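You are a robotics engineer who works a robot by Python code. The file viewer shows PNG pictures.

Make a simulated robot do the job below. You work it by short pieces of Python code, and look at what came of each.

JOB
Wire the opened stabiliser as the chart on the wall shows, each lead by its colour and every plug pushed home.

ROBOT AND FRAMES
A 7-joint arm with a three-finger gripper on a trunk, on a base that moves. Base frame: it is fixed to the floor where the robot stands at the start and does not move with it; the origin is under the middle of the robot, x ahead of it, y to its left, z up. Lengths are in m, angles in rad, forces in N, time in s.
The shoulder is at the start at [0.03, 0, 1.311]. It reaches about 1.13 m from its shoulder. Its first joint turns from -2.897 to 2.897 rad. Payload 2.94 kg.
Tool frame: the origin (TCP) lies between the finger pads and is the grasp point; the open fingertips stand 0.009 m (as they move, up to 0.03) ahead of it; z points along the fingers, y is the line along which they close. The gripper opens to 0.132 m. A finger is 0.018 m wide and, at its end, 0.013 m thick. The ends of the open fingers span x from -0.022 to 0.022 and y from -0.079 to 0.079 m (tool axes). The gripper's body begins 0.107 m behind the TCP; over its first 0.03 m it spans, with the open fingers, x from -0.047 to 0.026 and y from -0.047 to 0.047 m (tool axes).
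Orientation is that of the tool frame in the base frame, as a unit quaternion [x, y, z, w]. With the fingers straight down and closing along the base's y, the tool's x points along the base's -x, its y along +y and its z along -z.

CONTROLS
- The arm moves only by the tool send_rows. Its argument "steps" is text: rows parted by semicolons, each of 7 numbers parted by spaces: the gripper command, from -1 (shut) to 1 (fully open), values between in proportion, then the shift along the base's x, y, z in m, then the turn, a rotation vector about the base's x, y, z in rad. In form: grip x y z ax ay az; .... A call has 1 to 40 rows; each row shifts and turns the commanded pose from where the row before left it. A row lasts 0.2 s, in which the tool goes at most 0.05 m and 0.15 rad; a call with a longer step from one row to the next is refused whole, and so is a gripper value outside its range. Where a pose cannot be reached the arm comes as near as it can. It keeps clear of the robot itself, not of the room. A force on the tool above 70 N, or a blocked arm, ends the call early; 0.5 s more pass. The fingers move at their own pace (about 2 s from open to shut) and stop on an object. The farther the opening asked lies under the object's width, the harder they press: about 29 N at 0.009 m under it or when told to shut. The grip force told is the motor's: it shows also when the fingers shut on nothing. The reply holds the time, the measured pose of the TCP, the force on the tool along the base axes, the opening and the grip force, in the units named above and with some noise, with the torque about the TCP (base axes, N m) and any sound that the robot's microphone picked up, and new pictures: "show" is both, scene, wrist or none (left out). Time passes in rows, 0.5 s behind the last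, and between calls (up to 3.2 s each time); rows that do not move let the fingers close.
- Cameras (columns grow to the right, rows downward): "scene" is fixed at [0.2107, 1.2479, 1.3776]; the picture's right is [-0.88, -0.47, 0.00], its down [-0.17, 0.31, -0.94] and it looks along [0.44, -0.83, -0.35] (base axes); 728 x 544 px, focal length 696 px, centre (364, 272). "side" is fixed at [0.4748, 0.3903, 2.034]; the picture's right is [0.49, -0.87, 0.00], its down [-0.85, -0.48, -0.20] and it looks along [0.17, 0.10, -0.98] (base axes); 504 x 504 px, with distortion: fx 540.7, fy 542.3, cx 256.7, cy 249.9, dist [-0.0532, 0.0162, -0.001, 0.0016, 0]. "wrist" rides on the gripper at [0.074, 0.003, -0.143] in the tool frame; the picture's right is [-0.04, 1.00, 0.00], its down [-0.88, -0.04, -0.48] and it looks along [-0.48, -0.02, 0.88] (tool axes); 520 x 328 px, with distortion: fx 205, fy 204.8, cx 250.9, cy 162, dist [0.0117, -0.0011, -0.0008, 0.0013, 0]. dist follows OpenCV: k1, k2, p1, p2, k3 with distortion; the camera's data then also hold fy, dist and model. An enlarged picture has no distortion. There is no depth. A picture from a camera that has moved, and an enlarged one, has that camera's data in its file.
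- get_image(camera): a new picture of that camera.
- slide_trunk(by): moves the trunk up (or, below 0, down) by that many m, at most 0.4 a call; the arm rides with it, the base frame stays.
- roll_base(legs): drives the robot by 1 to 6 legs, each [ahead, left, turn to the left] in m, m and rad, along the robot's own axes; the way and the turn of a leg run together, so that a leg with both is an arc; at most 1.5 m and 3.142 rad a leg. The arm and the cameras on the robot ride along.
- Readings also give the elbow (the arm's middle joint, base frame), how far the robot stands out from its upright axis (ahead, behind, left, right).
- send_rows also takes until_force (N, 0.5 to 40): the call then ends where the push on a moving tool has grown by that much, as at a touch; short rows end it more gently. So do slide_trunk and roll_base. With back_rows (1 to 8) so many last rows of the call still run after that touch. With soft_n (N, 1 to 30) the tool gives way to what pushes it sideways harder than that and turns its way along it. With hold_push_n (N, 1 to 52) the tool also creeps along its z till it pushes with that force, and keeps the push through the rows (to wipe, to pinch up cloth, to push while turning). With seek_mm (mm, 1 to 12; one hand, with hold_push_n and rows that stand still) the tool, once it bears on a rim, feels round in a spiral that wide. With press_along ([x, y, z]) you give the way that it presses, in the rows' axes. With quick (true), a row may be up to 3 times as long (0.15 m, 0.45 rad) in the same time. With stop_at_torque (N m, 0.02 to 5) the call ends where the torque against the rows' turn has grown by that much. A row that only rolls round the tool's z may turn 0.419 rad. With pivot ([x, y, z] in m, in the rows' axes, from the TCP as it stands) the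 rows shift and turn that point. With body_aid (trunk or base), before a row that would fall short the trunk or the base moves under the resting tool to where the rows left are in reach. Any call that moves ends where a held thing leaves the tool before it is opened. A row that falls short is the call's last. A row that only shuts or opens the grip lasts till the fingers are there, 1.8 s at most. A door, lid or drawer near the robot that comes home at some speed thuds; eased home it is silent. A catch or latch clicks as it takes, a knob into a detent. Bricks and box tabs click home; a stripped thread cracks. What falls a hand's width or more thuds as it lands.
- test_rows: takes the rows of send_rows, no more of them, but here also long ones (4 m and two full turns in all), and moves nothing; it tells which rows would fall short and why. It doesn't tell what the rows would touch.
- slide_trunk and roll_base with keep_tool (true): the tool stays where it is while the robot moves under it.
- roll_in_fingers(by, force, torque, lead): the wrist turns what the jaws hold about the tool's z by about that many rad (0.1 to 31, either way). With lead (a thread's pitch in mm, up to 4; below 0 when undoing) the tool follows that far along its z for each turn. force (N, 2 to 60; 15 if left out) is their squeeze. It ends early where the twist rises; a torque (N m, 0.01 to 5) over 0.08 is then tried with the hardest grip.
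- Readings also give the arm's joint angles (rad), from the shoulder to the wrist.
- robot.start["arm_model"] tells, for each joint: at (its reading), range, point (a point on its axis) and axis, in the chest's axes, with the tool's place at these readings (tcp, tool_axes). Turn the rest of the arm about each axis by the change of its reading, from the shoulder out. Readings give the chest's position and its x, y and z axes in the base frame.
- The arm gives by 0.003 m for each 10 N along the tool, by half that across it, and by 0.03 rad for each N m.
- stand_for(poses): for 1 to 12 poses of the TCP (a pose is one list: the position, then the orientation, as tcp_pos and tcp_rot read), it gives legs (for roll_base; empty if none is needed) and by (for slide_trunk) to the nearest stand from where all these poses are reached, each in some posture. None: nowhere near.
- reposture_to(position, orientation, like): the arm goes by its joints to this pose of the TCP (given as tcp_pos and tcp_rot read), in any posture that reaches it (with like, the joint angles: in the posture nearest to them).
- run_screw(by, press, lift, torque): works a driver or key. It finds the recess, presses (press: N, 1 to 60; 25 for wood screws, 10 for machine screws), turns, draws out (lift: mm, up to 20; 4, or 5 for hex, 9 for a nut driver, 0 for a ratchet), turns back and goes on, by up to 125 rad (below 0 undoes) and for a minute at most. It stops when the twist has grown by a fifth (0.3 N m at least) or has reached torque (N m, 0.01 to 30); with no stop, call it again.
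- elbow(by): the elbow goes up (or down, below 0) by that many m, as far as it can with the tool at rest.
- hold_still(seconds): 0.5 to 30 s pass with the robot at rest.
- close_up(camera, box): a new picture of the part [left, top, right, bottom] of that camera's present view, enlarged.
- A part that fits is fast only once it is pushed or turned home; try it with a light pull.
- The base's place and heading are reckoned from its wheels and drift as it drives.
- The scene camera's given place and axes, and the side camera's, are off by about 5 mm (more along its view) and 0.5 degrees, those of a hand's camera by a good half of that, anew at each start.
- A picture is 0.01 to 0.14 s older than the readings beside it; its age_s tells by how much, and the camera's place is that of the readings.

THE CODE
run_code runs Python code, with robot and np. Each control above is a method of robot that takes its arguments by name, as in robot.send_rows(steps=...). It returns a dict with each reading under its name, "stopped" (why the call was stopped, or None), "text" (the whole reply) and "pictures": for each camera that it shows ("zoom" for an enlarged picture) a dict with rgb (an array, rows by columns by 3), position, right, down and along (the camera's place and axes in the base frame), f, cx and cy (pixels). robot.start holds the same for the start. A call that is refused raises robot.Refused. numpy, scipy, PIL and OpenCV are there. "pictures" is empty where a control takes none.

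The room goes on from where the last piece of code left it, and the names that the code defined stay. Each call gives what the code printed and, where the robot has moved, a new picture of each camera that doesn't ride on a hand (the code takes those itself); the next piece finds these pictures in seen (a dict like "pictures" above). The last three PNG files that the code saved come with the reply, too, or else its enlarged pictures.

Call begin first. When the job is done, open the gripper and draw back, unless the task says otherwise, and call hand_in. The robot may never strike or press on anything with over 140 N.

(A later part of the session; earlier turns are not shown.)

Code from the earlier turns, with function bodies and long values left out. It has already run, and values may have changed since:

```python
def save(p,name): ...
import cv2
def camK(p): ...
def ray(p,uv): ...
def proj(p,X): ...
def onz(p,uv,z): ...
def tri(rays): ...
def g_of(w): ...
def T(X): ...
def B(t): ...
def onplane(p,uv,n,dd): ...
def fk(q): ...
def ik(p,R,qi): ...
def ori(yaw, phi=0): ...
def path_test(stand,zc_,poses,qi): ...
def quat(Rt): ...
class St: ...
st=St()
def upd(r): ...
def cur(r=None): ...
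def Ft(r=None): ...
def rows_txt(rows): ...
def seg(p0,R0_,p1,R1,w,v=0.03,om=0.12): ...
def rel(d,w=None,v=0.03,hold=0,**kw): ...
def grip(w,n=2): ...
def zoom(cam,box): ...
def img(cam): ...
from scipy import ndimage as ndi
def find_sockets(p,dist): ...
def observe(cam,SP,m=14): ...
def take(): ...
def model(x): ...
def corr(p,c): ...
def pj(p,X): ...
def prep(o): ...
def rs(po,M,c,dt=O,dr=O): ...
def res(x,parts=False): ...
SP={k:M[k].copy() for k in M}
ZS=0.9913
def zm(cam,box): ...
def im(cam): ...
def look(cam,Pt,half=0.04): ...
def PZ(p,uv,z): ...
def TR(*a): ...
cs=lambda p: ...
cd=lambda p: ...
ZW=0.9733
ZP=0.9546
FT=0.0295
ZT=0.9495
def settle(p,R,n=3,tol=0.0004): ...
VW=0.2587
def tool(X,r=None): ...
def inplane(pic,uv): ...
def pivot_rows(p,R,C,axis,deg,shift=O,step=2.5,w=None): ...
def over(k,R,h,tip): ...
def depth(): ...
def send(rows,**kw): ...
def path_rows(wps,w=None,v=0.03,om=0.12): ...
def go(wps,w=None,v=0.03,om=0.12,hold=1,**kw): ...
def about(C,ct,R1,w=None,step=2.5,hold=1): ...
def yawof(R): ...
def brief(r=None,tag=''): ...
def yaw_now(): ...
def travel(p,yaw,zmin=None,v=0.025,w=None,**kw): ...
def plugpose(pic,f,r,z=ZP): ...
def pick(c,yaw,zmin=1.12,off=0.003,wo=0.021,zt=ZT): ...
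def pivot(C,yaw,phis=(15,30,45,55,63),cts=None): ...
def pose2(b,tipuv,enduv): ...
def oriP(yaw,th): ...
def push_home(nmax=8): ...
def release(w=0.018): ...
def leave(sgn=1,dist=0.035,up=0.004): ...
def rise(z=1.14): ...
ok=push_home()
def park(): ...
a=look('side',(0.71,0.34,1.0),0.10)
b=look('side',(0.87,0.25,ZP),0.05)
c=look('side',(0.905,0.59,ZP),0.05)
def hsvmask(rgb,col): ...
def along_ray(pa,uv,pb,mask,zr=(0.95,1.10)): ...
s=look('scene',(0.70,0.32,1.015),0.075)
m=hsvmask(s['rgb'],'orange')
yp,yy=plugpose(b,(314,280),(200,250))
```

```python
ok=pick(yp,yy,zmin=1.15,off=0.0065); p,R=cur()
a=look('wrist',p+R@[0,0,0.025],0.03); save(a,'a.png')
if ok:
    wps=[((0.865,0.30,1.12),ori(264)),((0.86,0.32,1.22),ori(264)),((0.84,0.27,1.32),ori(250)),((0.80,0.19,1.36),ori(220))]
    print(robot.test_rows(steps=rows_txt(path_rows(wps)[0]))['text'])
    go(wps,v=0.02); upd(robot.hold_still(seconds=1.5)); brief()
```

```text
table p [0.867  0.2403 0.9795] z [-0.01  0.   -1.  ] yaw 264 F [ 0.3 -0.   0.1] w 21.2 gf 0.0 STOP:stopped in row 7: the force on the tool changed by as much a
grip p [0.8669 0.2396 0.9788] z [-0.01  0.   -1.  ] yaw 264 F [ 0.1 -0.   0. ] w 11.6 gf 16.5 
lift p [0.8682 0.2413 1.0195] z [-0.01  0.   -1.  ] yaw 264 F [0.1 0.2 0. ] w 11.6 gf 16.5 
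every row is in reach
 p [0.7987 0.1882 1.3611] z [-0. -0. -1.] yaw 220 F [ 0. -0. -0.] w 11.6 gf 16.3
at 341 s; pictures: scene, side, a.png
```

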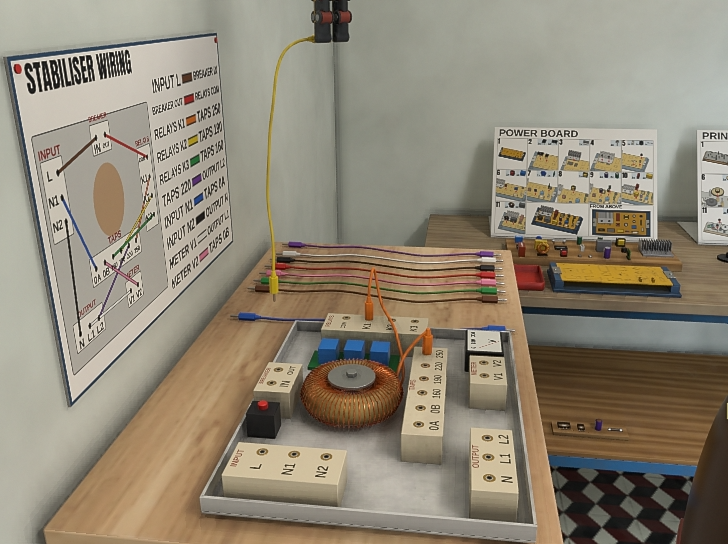

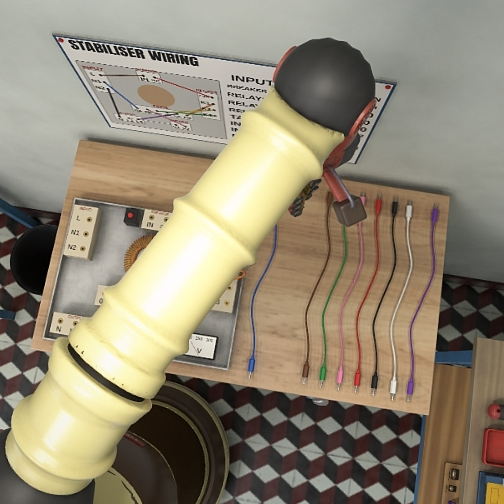

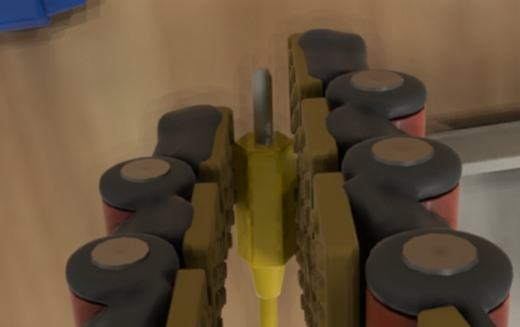

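```python
travel((0.78,0.16,1.36),180,v=0.015); upd(robot.hold_still(seconds=1))
go([((0.775,0.16,1.295),ori(180)),((0.72,0.16,1.25),ori(180)),((0.62,0.17,1.14),ori(150)),((0.60,0.21,1.10),ori(100))],v=0.02)
travel((0.62,VW,1.03),0,zmin=1.08,v=0.02); brief()
def pivot(C,yaw,phis=(15,30,45,60,72,80,87),x0=-0.0065,dx=0.001,shots=()):
    C=np.array([C[0],C[1],ZW+0.0055]); R=ori(yaw)
    go([(C+[0,0,0.033]-R[:,0]*x0,R)],v=0.004)
    r=rel([0,0,-0.014],v=0.001,until_force=2.5); z0=tool(C)[2]; brief(tag='wall %s'%((tool(C)*1000).round(1)))
    if not r['stopped'] or not 0.0215<z0<0.0285: print('odd wall height',z0); return False
    grip(0.0082,2); st.C=C; st.z0=z0
    return pivot_on(yaw,phis,x0,dx)
def pivot_on(yaw,phis,x0=-0.0065,dx=0.001):
    C=st.C
    for ph in phis:
        ct=np.array([x0+dx*min(1,ph/60),0,min(st.z0,0.0245)-0.002*min(1,ph/30)])
        for k in range(3):
            r=send(about(C,ct,ori(yaw,ph)))
            if not r['stopped']: break
        print('  phi',ph,(tool(C)*1000).round(1),'F',Ft().round(1),'w %.1f'%(r['grip_width']*1000),r['finger_force'],r['stopped'] or '')
        if np.linalg.norm(Ft())>22: return False
    return True
ok=pivot((0.615,VW),0,phis=(15,30,45,60))
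b=look('scene',(0.615,VW,0.99),0.035); save(b,'b.png')
a=look('wrist',(0.62,VW,0.98),0.03); save(a,'c.png')
```

```text
p [0.6195 0.2571 1.03  ] z [-0.  0. -1.] yaw 0 F [ 0.2  0.9 -0.3] w 11.6 gf 16.5 
wall [-8.2 -1.8 23.2] p [0.6233 0.2568 1.002 ] z [-0.  0. -1.] yaw 0 F [-0.6 -0.1  1.3] w 11.6 gf 16.4 STOP:stopped in row 11: the force on the tool changed by as much 
  phi 15 [-6.7 -1.5 22.9] F [0.1 0.6 2.2] w 11.6 6.9 
  phi 30 [-6.7 -1.7 19.8] F [-0.1 -0.3  1.4] w 11.2 5.8 
  phi 45 [-6.5 -0.9 21.5] F [-0.8  1.2  0.8] w 10.6 4.0 
  phi 60 [-5.   0.5 21.5] F [ 0.7  0.2 -0.1] w 9.9 4.4
at 367 s; pictures: scene, side, b.png, c.png
```

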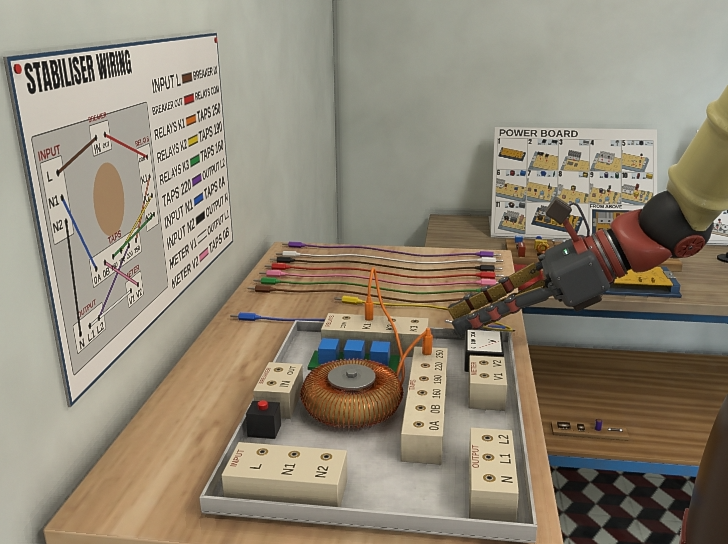

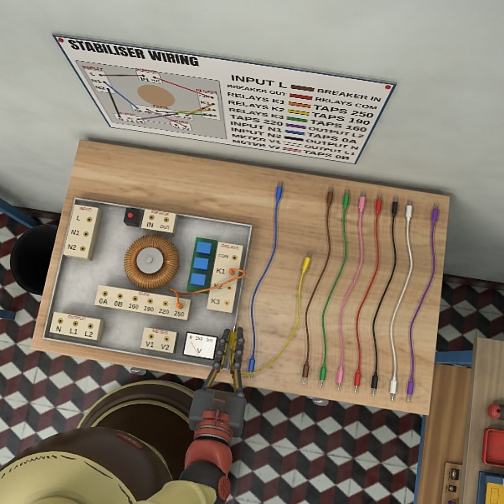

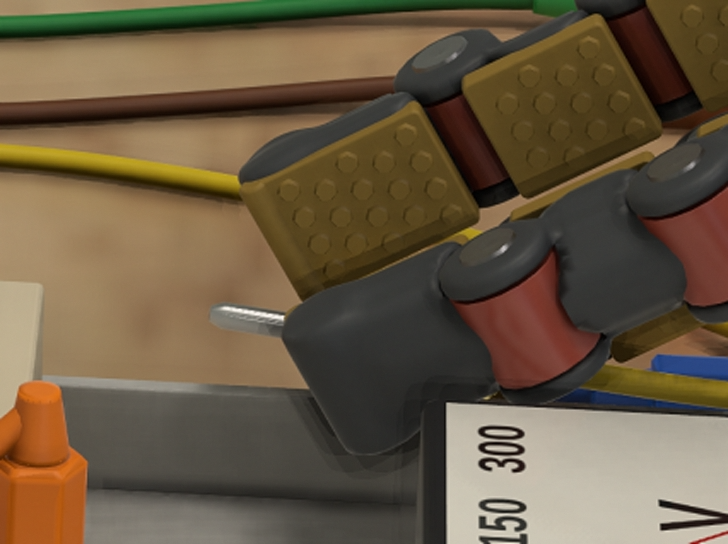

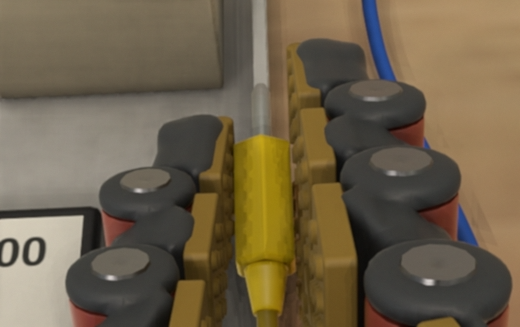

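```python
t,th=pose2(b,(210,315),(285,326))
ok=pivot_on(0,(70,78,84,89))
b=look('scene',(0.60,VW,0.99),0.035); save(b,'b.png')
a=look('wrist',(0.62,VW,0.98),0.03); save(a,'c.png')
```

```text
tip [ 8.3 -0.  36.2] end [ 2.6 -0.  28.4] len 9.7 theta 36.0 centre [-7.  -0.  15.2]
  phi 70 [-7.2 -1.  20.6] F [ 0.5  0.  -0.9] w 9.9 4.5 
  phi 78 [-4.7 -1.4 20.8] F [-0.3 -0.9 -0.4] w 9.9 4.6 
  phi 84 [-5.4  0.3 19.9] F [ 0.9 -0.7  1.2] w 9.9 5.0 
  phi 89 [-5.3  0.1 19.3] F [-1.2  0.1  0.7] w 9.9 4.8
at 371 s; pictures: scene, side, b.png, c.png
```

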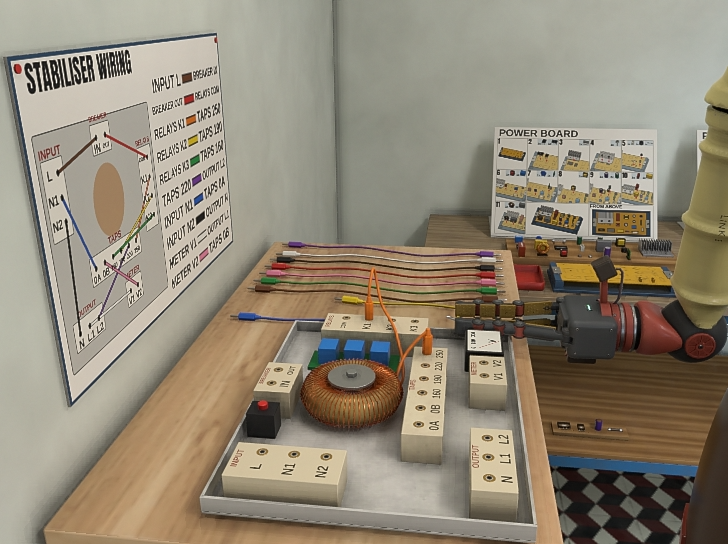

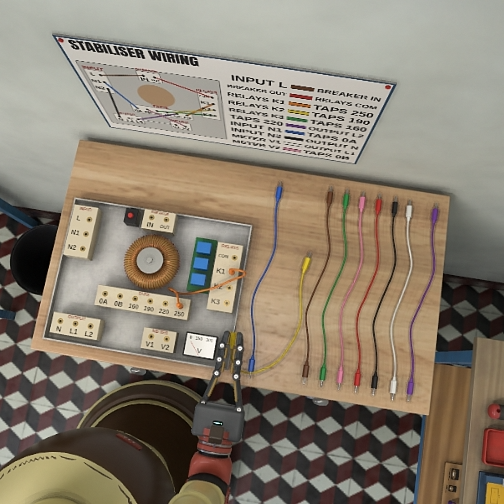

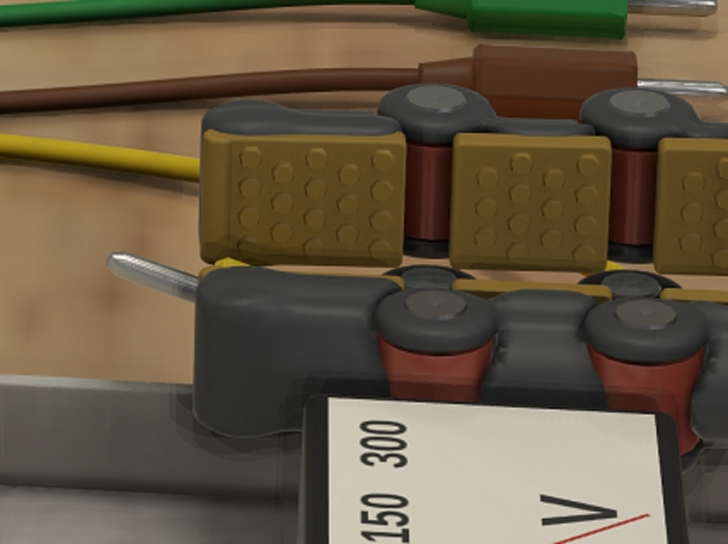

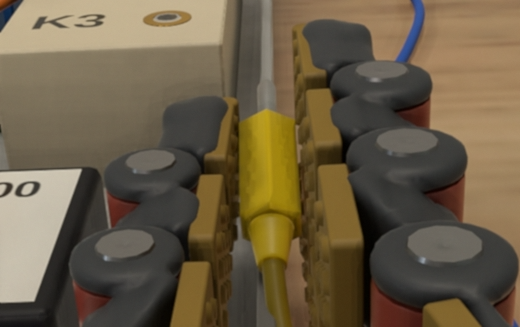

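```python
t,th=pose2(b,(108,261),(195,291))
send(about(st.C,[-0.005,0,0.021],ori(0,84))); brief(tag=str((tool(st.C)*1000).round(1)))
for i in range(3):
    r=rel([0,0,-0.002],v=0.001,hold=1); brief(tag=str((tool(st.C)*1000).round(1)))
    if Ft()[2]>8: break
b=look('scene',(0.60,VW,0.99),0.035); save(b,'b.png')
a=look('wrist',(0.62,VW,0.98),0.03); save(a,'c.png')
```

```text
tip [ 6.  -0.  36.8] end [ 2.2 -0.  25.6] len 11.9 theta 18.8 centre [-2.4 -0.  12.2]
[-4.3  1.5 21.2] p [0.5944 0.2602 0.9854] z [ 0.99  0.   -0.11] yaw 0 F [ 0.8  0.1 -0.6] w 9.9 gf 4.9 
[-4.1 -0.  21. ] p [0.5945 0.2587 0.9851] z [ 0.99 -0.   -0.11] yaw 360 F [-0.2 -0.5  2.2] w 9.9 gf 4.2 
[-2.5  0.6 20.7] p [0.5947 0.2593 0.9834] z [ 0.99  0.   -0.1 ] yaw 0 F [1.2 0.1 3.6] w 9.9 gf 5.1 
[-1.2  0.6 21. ] p [0.5942 0.2594 0.9822] z [ 0.99 -0.   -0.11] yaw 360 F [ 1.1 -1.7  5.2] w 9.9 gf 5.2
at 374 s; pictures: scene, side, b.png, c.png
```

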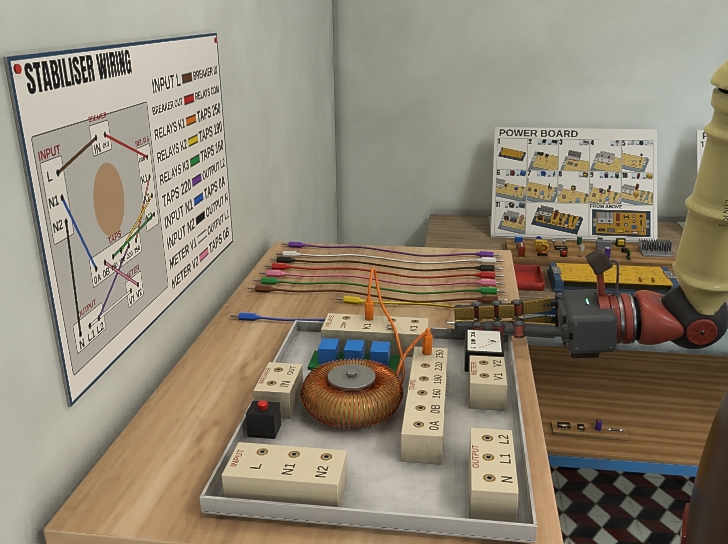

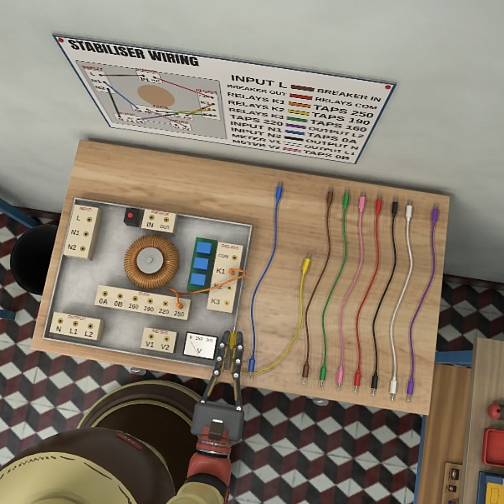

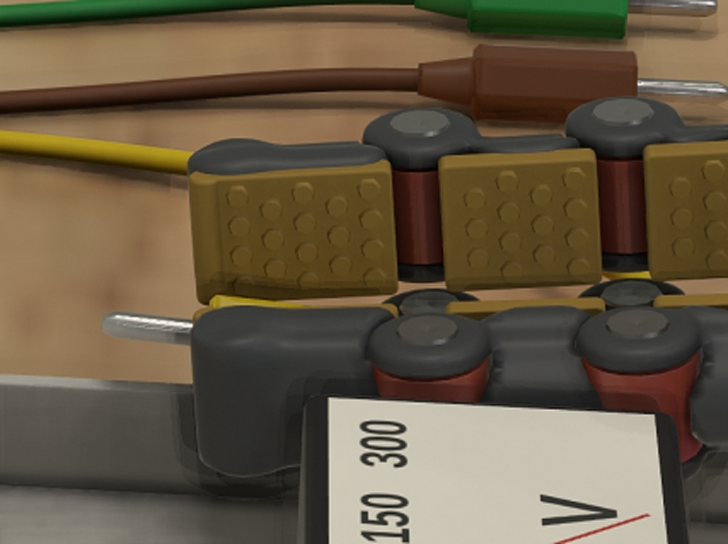

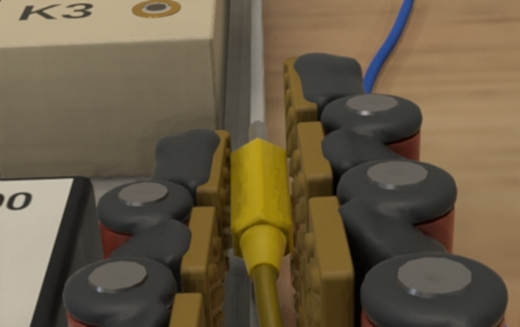

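```python
def standup(yaw,h=0.05):
    grip(0.002,2)
    rel([0,0,0.035],v=0.01); send(about(st.C+[0,0,h],[0,0,0.022],ori(yaw,0),step=5)); brief(tag='up')
def inspect(half=0.025):
    p,R=cur()
    b=look('scene',p+R@[0,0,0.025],half); save(b,'b.png')
    a=look('wrist',p+R@[0,0,0.02],0.025); save(a,'c.png'); return a,b
standup(0); a,b=inspect()
```

```text
up p [0.6161 0.2584 1.0508] z [-0. -0. -1.] yaw 360 F [ 0.5  0.1 -0.8] w 9.9 gf 28.5
at 381 s; pictures: scene, side, b.png, c.png
```

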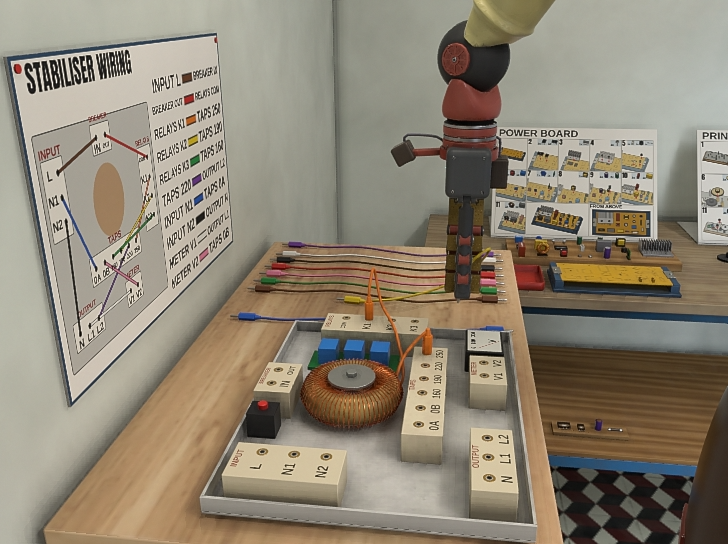

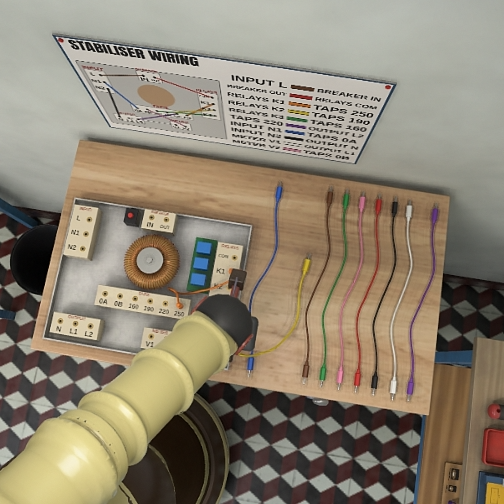

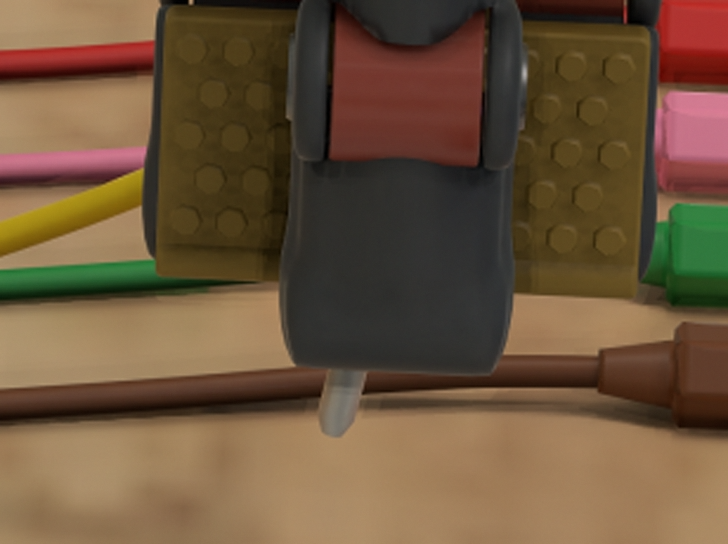

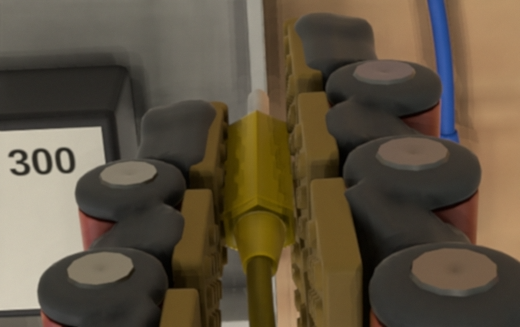

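```python
def inhand(a,b,tip_b,end_a,tip_a=None,pin_b=None):
    t=inplane(b,tip_b)
    if tip_a is not None:
        X,e=TR(a,tip_a,b,tip_b); print('tri tip',(tool(X)*1000).round(1),e)
    c,v=ray(a,end_a); p,R=cur(); c=tool(T(c)); v=R.T@T(v); t2=t.copy()
    k=(t2-c)@v; h=np.linalg.norm(t2-c-k*v); e=c+v*(k-np.sqrt(max(0,0.046**2-h*h))); d=t-e
    th=np.degrees(np.arctan2(d[0],d[2])); print('tip',(t*1000).round(1),'end',(e*1000).round(1),'theta %.1f'%th)
    if pin_b is not None: pose2(b,tip_b,pin_b)
    return t,th
tip,th=inhand(a,b,(333,437),(261,270),(257,94),(346,372))
def approach(k,yaw,th,h=0.004,zmin=None,via=()):
    Rg=oriP(yaw,th)
    for p_,y_ in via:
        r=travel(p_,y_,v=0.015,until_force=4)
        if r['stopped']: brief(tag='VIA'); return False
    r=travel(over(k,Rg,0.03,tip),yaw,zmin=zmin,v=0.015,until_force=4)
    if not r['stopped']: r=go([(over(k,Rg,0.018,tip),Rg),(over(k,Rg,h,tip),Rg)],v=0.005,until_force=4)
    brief(tag='over'); p,R=cur(); print('tip err',((p+R@tip-SP[k])*1000).round(1)); return not r['stopped']
def sockview(k,half=0.025):
    b=look('scene',SP[k]+[0,0,0.012],half); save(b,'b.png')
    a=look('wrist',SP[k]+[0,0,0.008],0.022); save(a,'c.png'); return a,b
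approach('K2',90,th,via=[((0.66,0.24,1.08),60)]); a,b=sockview('K2')
```

```text
tri tip [ 2.6 -0.3 41.7] [0.0005 0.0005]
tip [ 2.2  0.  41.6] end [-5.3 -0.2 -3.7] theta 9.4
tip [ 2.2  0.  41.6] end [ 1.2  0.  35.1] len 6.7 theta 8.0 centre [-1.4  0.  15.9]
over p [0.7023 0.2851 1.0372] z [ 0.   -0.15 -0.99] yaw 90 F [-0.2 -0.   0. ] w 9.9 gf 28.9 
tip err [-0.1 -0.5  4.5]
at 390 s; pictures: scene, side, b.png, c.png
```

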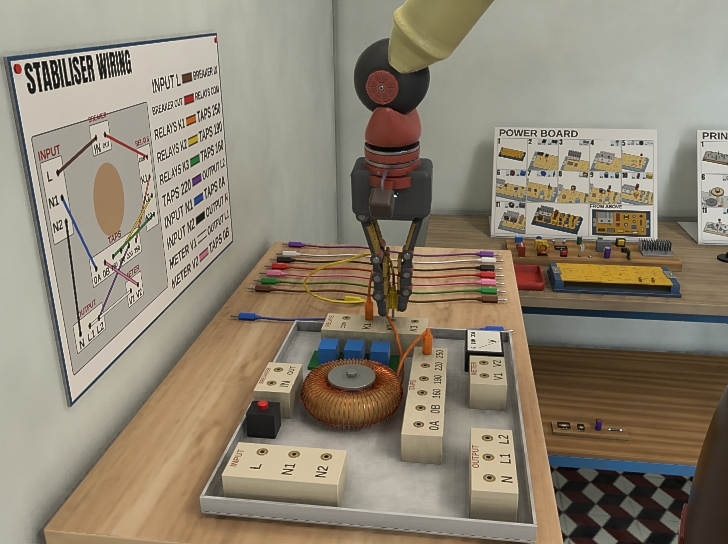

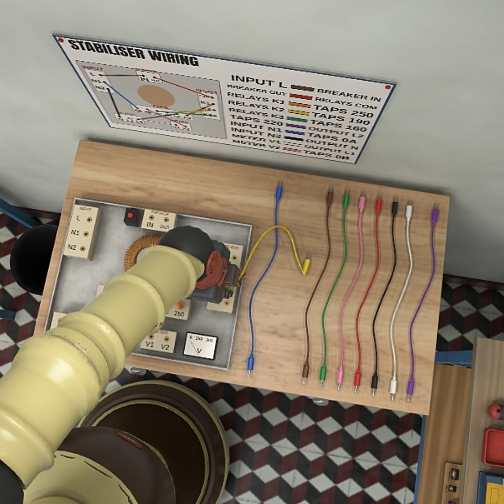

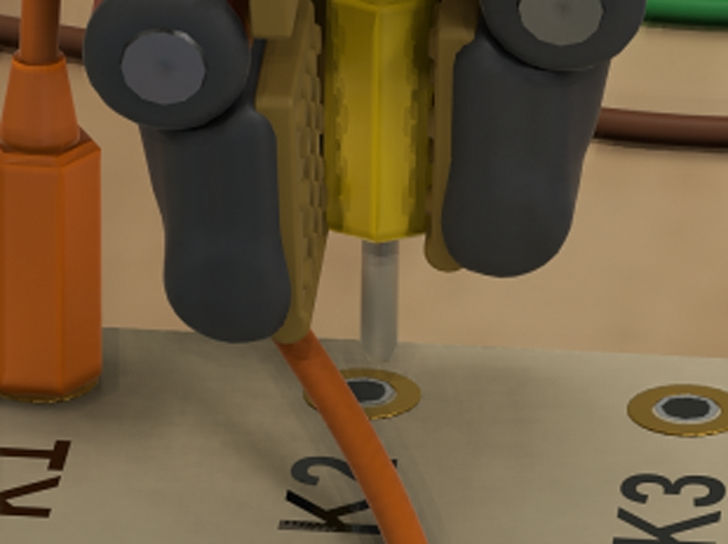

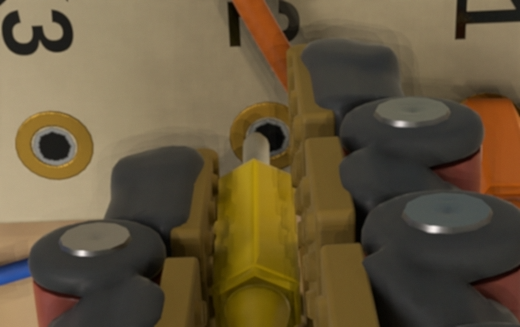

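```python
def correct(k,a,b,ua,ub):
    global tip
    X,e=TR(a,ua,b,ub); print('tip-sock',((X-SP[k])*1000).round(1),e,'tool',(tool(X)*1000).round(1)); tip=tool(X)+[0,0,0.0007]
    d=SP[k]-X; d[2]=0; p,R=cur(); 
    go([(p+d*1.0+[0,0,-0.001],None)],v=0.002)
    p,R=cur(); print('now',((p+R@tip-SP[k])*1000).round(1))
def clearance():
    p,R=cur(); return min((p+R@[x_,0,FT])[2] for x_ in (-0.022,0.022))-ZS
def insert1(k,dmax=0.0095):
    st.heard=[]
    for i in range(9):
        if depth()>dmax or clearance()<0.0016: break
        s=min(0.003,max(0.0015,min(dmax+0.001-depth(),clearance()-0.0005)))
        r=rel([0,0,-s],v=0.001,until_force=7); p,R=cur()
        print('  d %.1f clr %.1f'%(depth()*1000,clearance()*1000),((p+R@tip-SP[k])[:2]*1000).round(1),'F',Ft().round(1),'stop' if r['stopped'] else '')
        if r['stopped'] or Ft()[2]>11: break
    return depth()
def regrip(k,yaw,d0):
    p,R=cur(); go([(p+[0,0,-0.0005],None)],hold=0); grip(0.016,2)
    ty=tip[1]
    Rn=ori(yaw); r=go([(SP[k]+[0,0,FT+0.014-d0+0.006]-Rn[:,1]*ty,Rn)],v=0.003,om=0.04,until_force=4); brief(tag='regrip')
    return not r['stopped']
correct('K2',a,b,(256,137),(378,358))
d0=insert1('K2')
if d0>0.005: regrip('K2',90,d0)
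a,b=sockview('K2')
```

```text
tip-sock [-1.   1.8  4.2] [0.0006 0.0006] tool [ 4.4 -0.9 41.6]
now [-1.  -0.9  1.7]
  d -0.2 clr 10.1 [ 0.9 -1.3] F [ 0.2 -0.2  0.5] 
  d 2.6 clr 7.3 [-0.2 -0.5] F [ 0.1 -0.7  2.4] 
  d 6.3 clr 3.6 [ 0.7 -1.1] F [ 1.6 -3.4  2.4] 
  d 8.0 clr 1.9 [ 1.2 -0.5] F [ 0.2 -1.4  2.7] 
  d 8.1 clr 1.8 [ 1.6 -0.3] F [ 1.7 -0.3  5.3] 
  d 8.4 clr 1.5 [ 1.6 -0.3] F [ 0.4 -0.3  7. ] 
regrip p [0.7035 0.2813 1.0313] z [ 0. -0. -1.] yaw 90 F [-0.3  1.1  1.2] w 16.1 gf 0.0
at 398 s; pictures: scene, side, b.png, c.png
```

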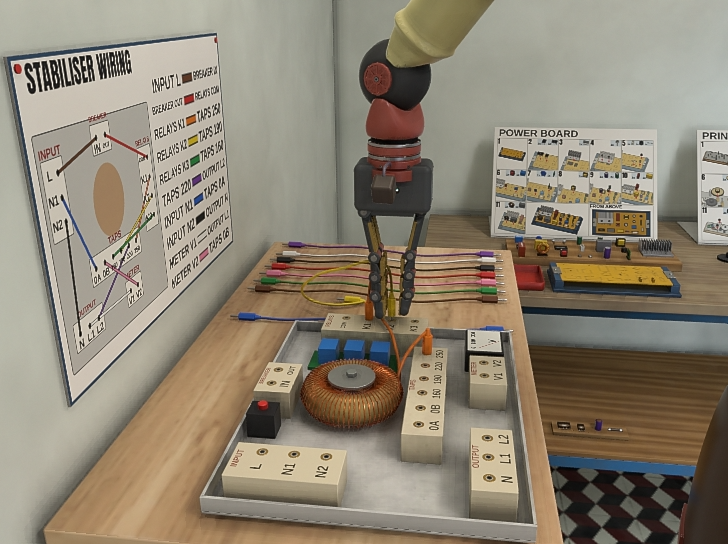

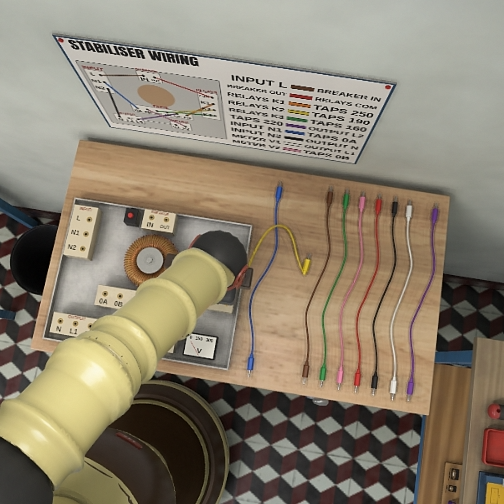

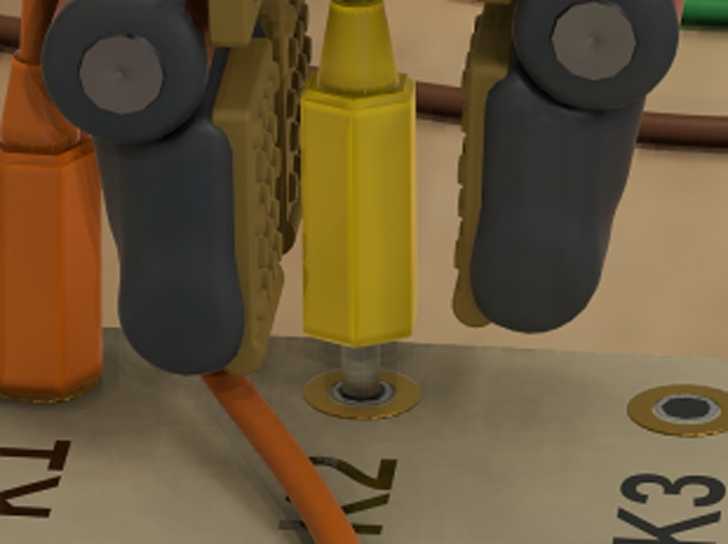

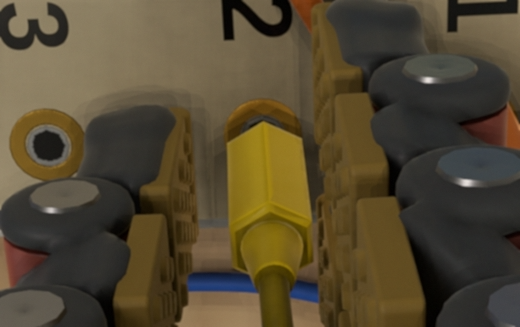

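```python
def finish(sgn=1,dist=0.035,w=0.018,up=0.004):
    grip(0.001,3); brief(tag='grip')
    ok=push_home(); print('home',ok)
    if ok: release(w); ok=leave(sgn,dist,up)
    return ok
rel([0,0,0.003],hold=1)
ok=finish(up=0.008)
b=look('scene',SP['K2']+[0,0,0.035],0.05); save(b,'b.png')
a=look('wrist',SP['K2']+[0,0,0.02],0.05); save(a,'c.png')
```

```text
grip p [0.7047 0.2806 1.0336] z [ 0. -0. -1.] yaw 90 F [ 0.3  0.7 -0.9] w 10.1 gf 29.2 
dz=0.0 p [0.7046 0.2806 1.0336] z [ 0. -0. -1.] yaw 90 F [2.6 0.1 1.9] w 10.1 gf 29.3 
dz=0.0 p [0.7046 0.2806 1.0336] z [ 0. -0. -1.] yaw 90 F [ 0.8  0.5 10.9] w 10.1 gf 28.9 
dz=1.1 p [0.7041 0.2823 1.0325] z [ 0. -0. -1.] yaw 90 F [-1.   2.2 14.4] w 10.1 gf 29.1 
dz=2.7 p [0.7046 0.281  1.0309] z [ 0.   -0.01 -1.  ] yaw 90 F [-2.1  0.  19.1] w 10.1 gf 29.2 
   >> ['heard: snap']
dz=5.3 p [0.7038 0.2802 1.0283] z [ 0.   -0.01 -1.  ] yaw 90 F [-2.7  2.6 18.2] w 10.1 gf 29.2 
home True
open p [0.7045 0.2819 1.028 ] z [ 0.   -0.01 -1.  ] yaw 90 F [ 0.7  0.3 -0.5] w 18.0 gf 0.0 
side p [0.7032 0.3152 1.0351] z [-0. -0. -1.] yaw 90 F [ 0.2  0.6 -0.7] w 18.0 gf 0.0
at 410 s; pictures: scene, side, b.png, c.png
```

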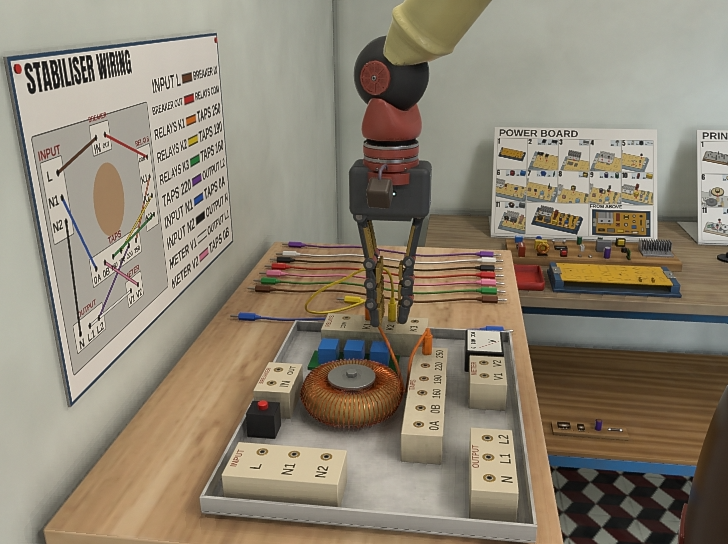

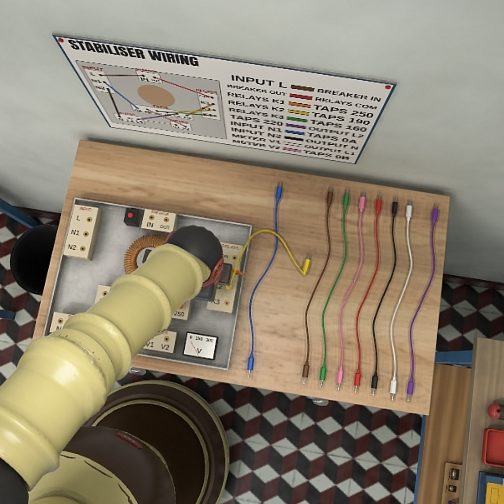

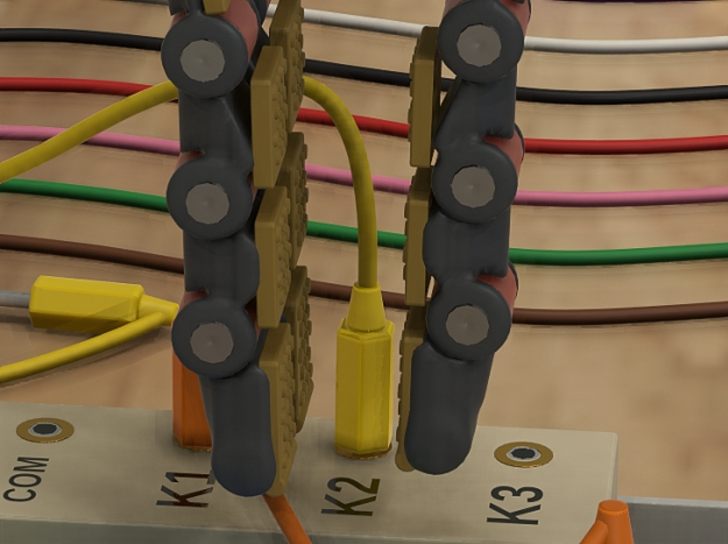

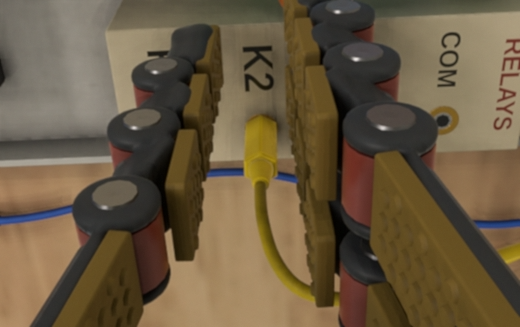

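```python
rel([0,0.008,0.005],v=0.003); rise(); park()
a=look('side',(0.76,0.19,0.97),0.10); save(a,'a.png')
b=look('scene',(0.71,0.28,1.015),0.05); save(b,'b.png')
```

```text
rise p [0.7037 0.3229 1.1395] z [-0. -0. -1.] yaw 90 F [ 0.2  0.  -0.5] w 18.0 gf 0.0
at 419 s; pictures: scene, side, a.png, b.png
```

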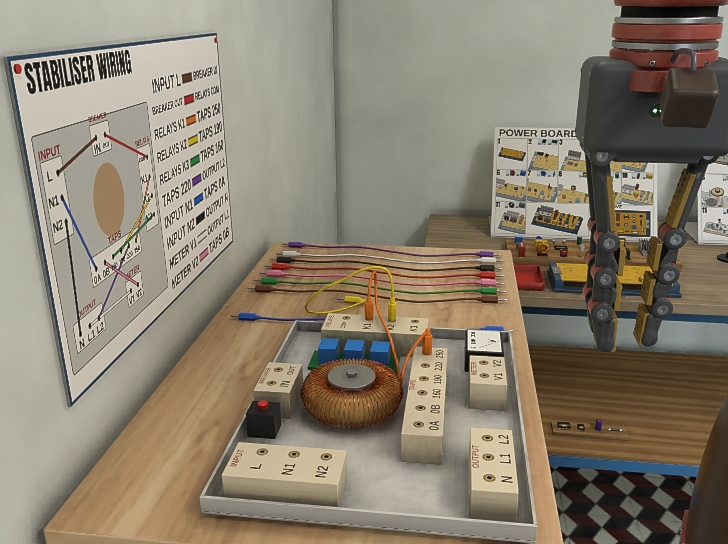

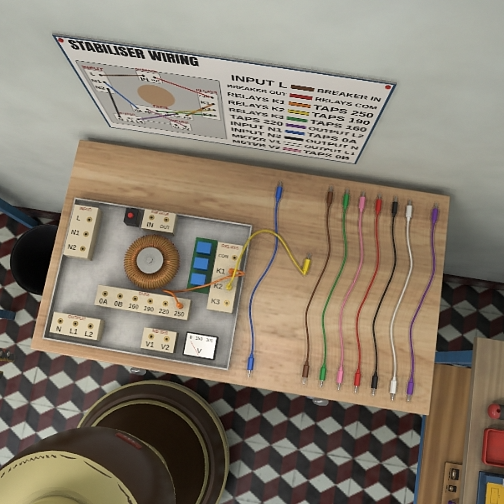

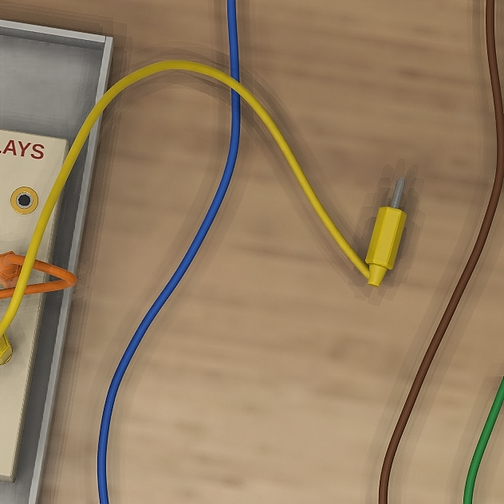

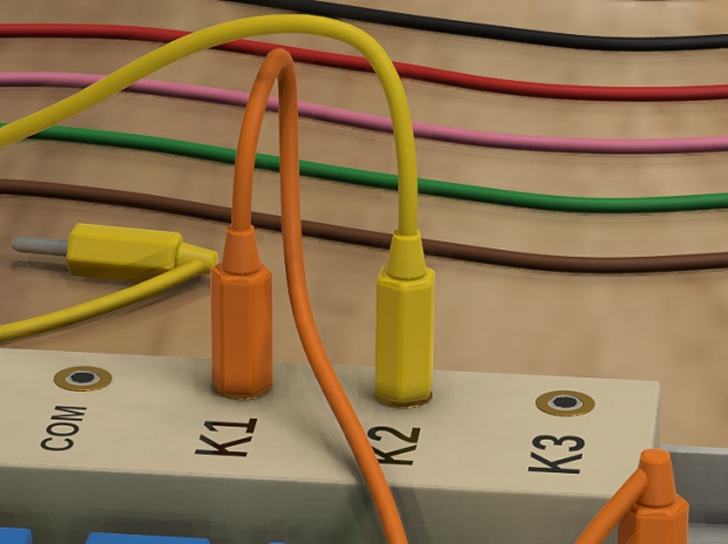

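```python
def pick(c,yaw,zmin=1.12,off=0.0065,wo=0.021,zt=ZT,side=0.0,lift=0.04):
    R=ori(yaw); t=np.array([c[0],c[1],0])+R[:,0]*off+R[:,1]*side
    travel(t+[0,0,zt+0.06],yaw,zmin=zmin,w=wo)
    r=go([(t+[0,0,zt+FT+0.005],R)],v=0.004,until_force=4)
    if r['stopped']: brief(tag='EARLY'); return False
    r=rel([0,0,-0.010],v=0.001,until_force=2.5); brief(tag='table')
    if abs(cur()[0][2]-zt-FT)>0.0022: print('odd height'); return False
    go([(t+[0,0,zt+FT+0.0008],R)],hold=0)
    grip(0.004,3); brief(tag='grip')
    if not 0.0093<st.r['grip_width']<0.0125: return False
    r=rel([0,0,lift],v=0.005,until_force=6); return not r['stopped']
def pivot_on(yaw,phis,x0=-0.0065,dx=0.001):
    C=st.C
    for ph in phis:
        ct=np.array([x0+dx*min(1,ph/60),0,min(st.z0,0.025)-0.0005])
        for k in range(3):
            r=send(about(C,ct,ori(yaw,ph),hold=0))
            if not r['stopped']: break
        print('  phi',ph,(tool(C)*1000).round(1),'F',Ft().round(1),'w %.1f'%(r['grip_width']*1000),r['finger_force'],r['stopped'] or '')
        if np.linalg.norm(Ft())>22: return False
    return True
def press(n=4,xmax=-0.0005):
    for i in range(n):
        r=rel([0,0,-0.002],v=0.001,hold=1); print('  press',(tool(st.C)*1000).round(1),'F',Ft().round(1),'w %.1f'%(r['grip_width']*1000),r['finger_force'])
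        if Ft()[2]>8 or tool(st.C)[0]>xmax: break
def turn_right_wall():
    ok=pivot((0.615,VW),0,phis=(20,40,60,74,84))
    if ok:
        press(); b=look('scene',(0.61,VW,0.99),0.03); save(cv2.resize(b['rgb'],None,fx=0.6,fy=0.6,interpolation=cv2.INTER_AREA),'a.png'); standup(0)
    return ok
pc,py=plugpose(a,(394,210),(378,266)); py=py-360 if py>300 else py
ok=pick(pc,py,wo=0.019,side=0.0015)
if ok:
    travel((0.68,0.15,1.07),py,zmin=1.07,v=0.02); travel((0.62,VW,1.03),0,zmin=1.07,v=0.02)
    ok=turn_right_wall()
a,b=inspect(0.03)
```

```text
plug len 23.9 [0.7767 0.137  0.9546] yaw 352.3
table p [0.7816 0.1344 0.9826] z [-0.  0. -1.] yaw 352 F [-0.1 -0.5 -0.2] w 19.3 gf 0.0 STOP:stopped in row 5: the force on the tool changed by as much a
odd height
at 429 s; pictures: scene, side, b.png, c.png
```

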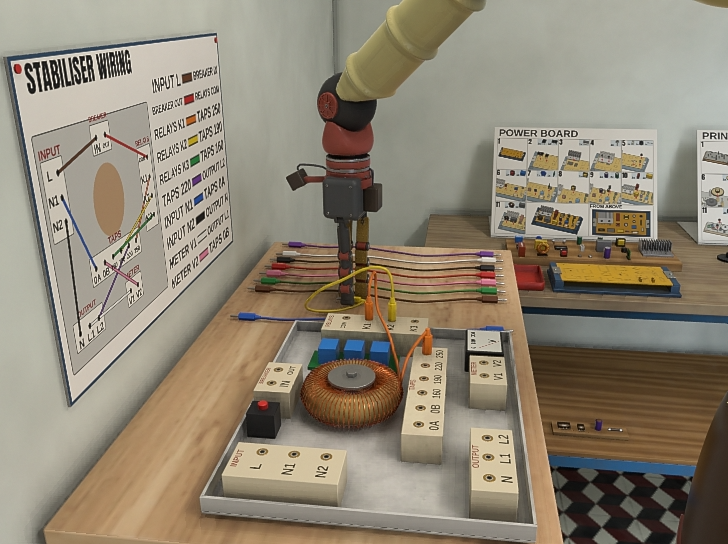

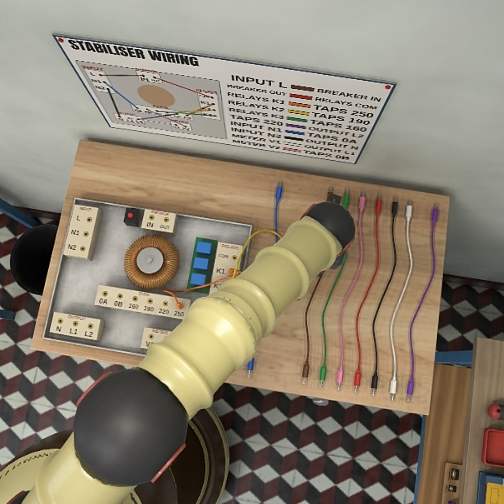

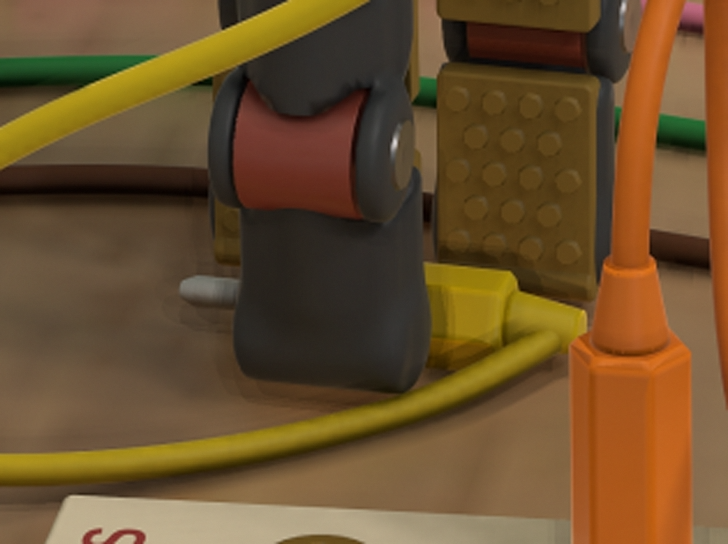

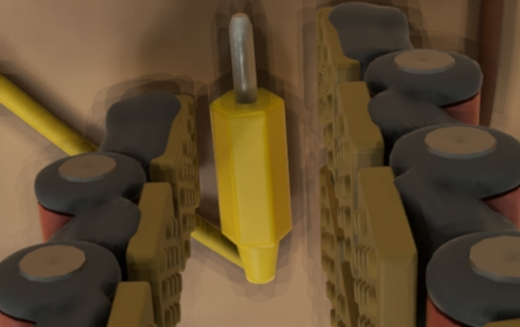

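```python
def pick_down(t,R,zt=ZT,lift=0.04):
    r=rel([0,0,-0.010],v=0.001,until_force=3); brief(tag='table')
    if abs(cur()[0][2]-zt-FT)>0.0022: print('odd height'); return False
    go([(t+[0,0,zt+FT+0.0008],R)],hold=0)
    grip(0.004,3); brief(tag='grip')
    if not 0.0093<st.r['grip_width']<0.0125: return False
    r=rel([0,0,lift],v=0.005,until_force=6); return not r['stopped']
R=ori(py); t=np.array([pc[0],pc[1],0])+R[:,0]*0.0065
go([(t+[0,0,ZT+FT+0.004],R)],w=0.0155); grip(0.0155,1)
ok=pick_down(t,R)
if ok:
    travel((0.68,0.15,1.07),py,zmin=1.07,v=0.02); travel((0.62,VW,1.03),0,zmin=1.07,v=0.02)
    ok=turn_right_wall()
a,b=inspect(0.03)
```

```text
table p [0.7825 0.1368 0.9821] z [ 0.  0. -1.] yaw 353 F [-0.2  0.4  1.5] w 15.0 gf 0.1 STOP:stopped in row 3: the force on the tool changed by as much a
odd height
at 432 s; pictures: scene, side, b.png, c.png
```

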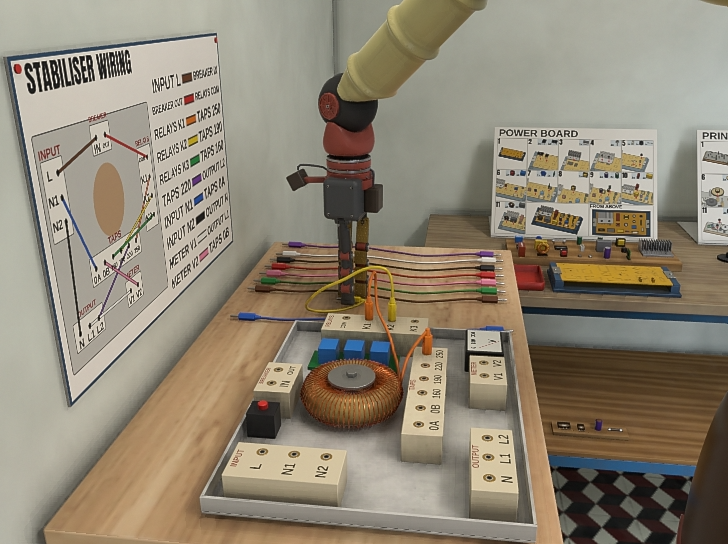

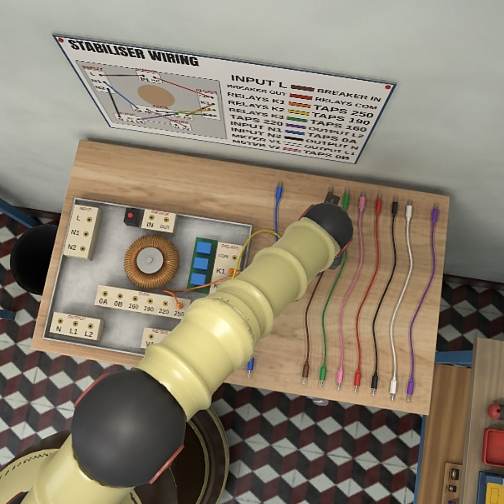

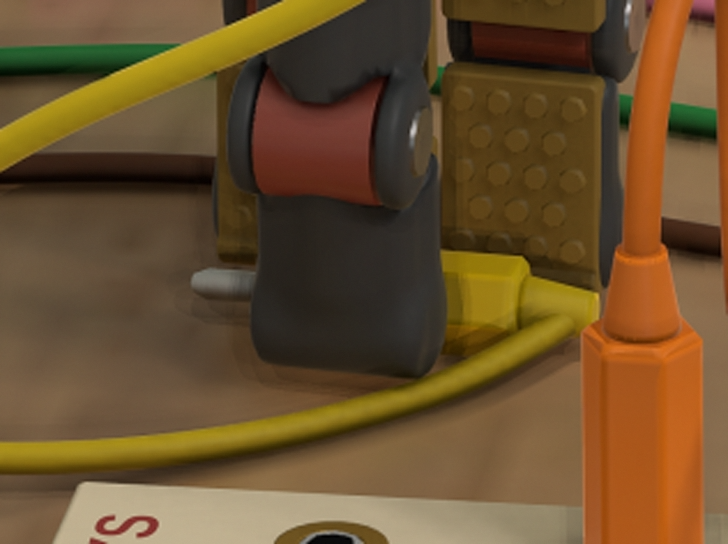

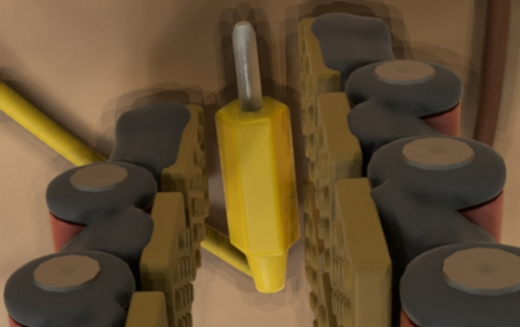

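```python
R=ori(py)
go([(t+R[:,0]*0.008+[0,0,ZT+FT+0.005],R)],v=0.004)
r=rel([0,0,-0.010],v=0.001,until_force=3); brief(tag='table')
if abs(cur()[0][2]-ZT-FT)<0.002:
    z_=[0,0,ZT+FT+0.0005]
    go([(t+R[:,0]*0.008-R[:,1]*0.008+z_,R)],w=0.034,v=0.002); grip(0.034,1)
    go([(t-R[:,1]*0.008+z_,R)],v=0.002,until_force=4); brief()
    go([(t+z_,R)],w=0.018,v=0.002); grip(0.018,1); brief()
a,b=inspect(0.03)
```

```text
table p [0.7908 0.1363 0.9784] z [ 0.  0. -1.] yaw 352 F [-0.3 -0.4  0.3] w 15.0 gf 0.0 STOP:stopped in row 7: the force on the tool changed by as much a
 p [0.7888 0.1447 0.9799] z [-0. -0. -1.] yaw 352 F [-0.4 -0.2 -0.2] w 34.5 gf 0.1 STOP:stopped in row 3: the force on the tool changed by as much a
 p [0.7855 0.1366 0.9803] z [-0. -0. -1.] yaw 352 F [-0.5 -0.  -0.1] w 18.3 gf 0.2
at 439 s; pictures: scene, side, b.png, c.png
```

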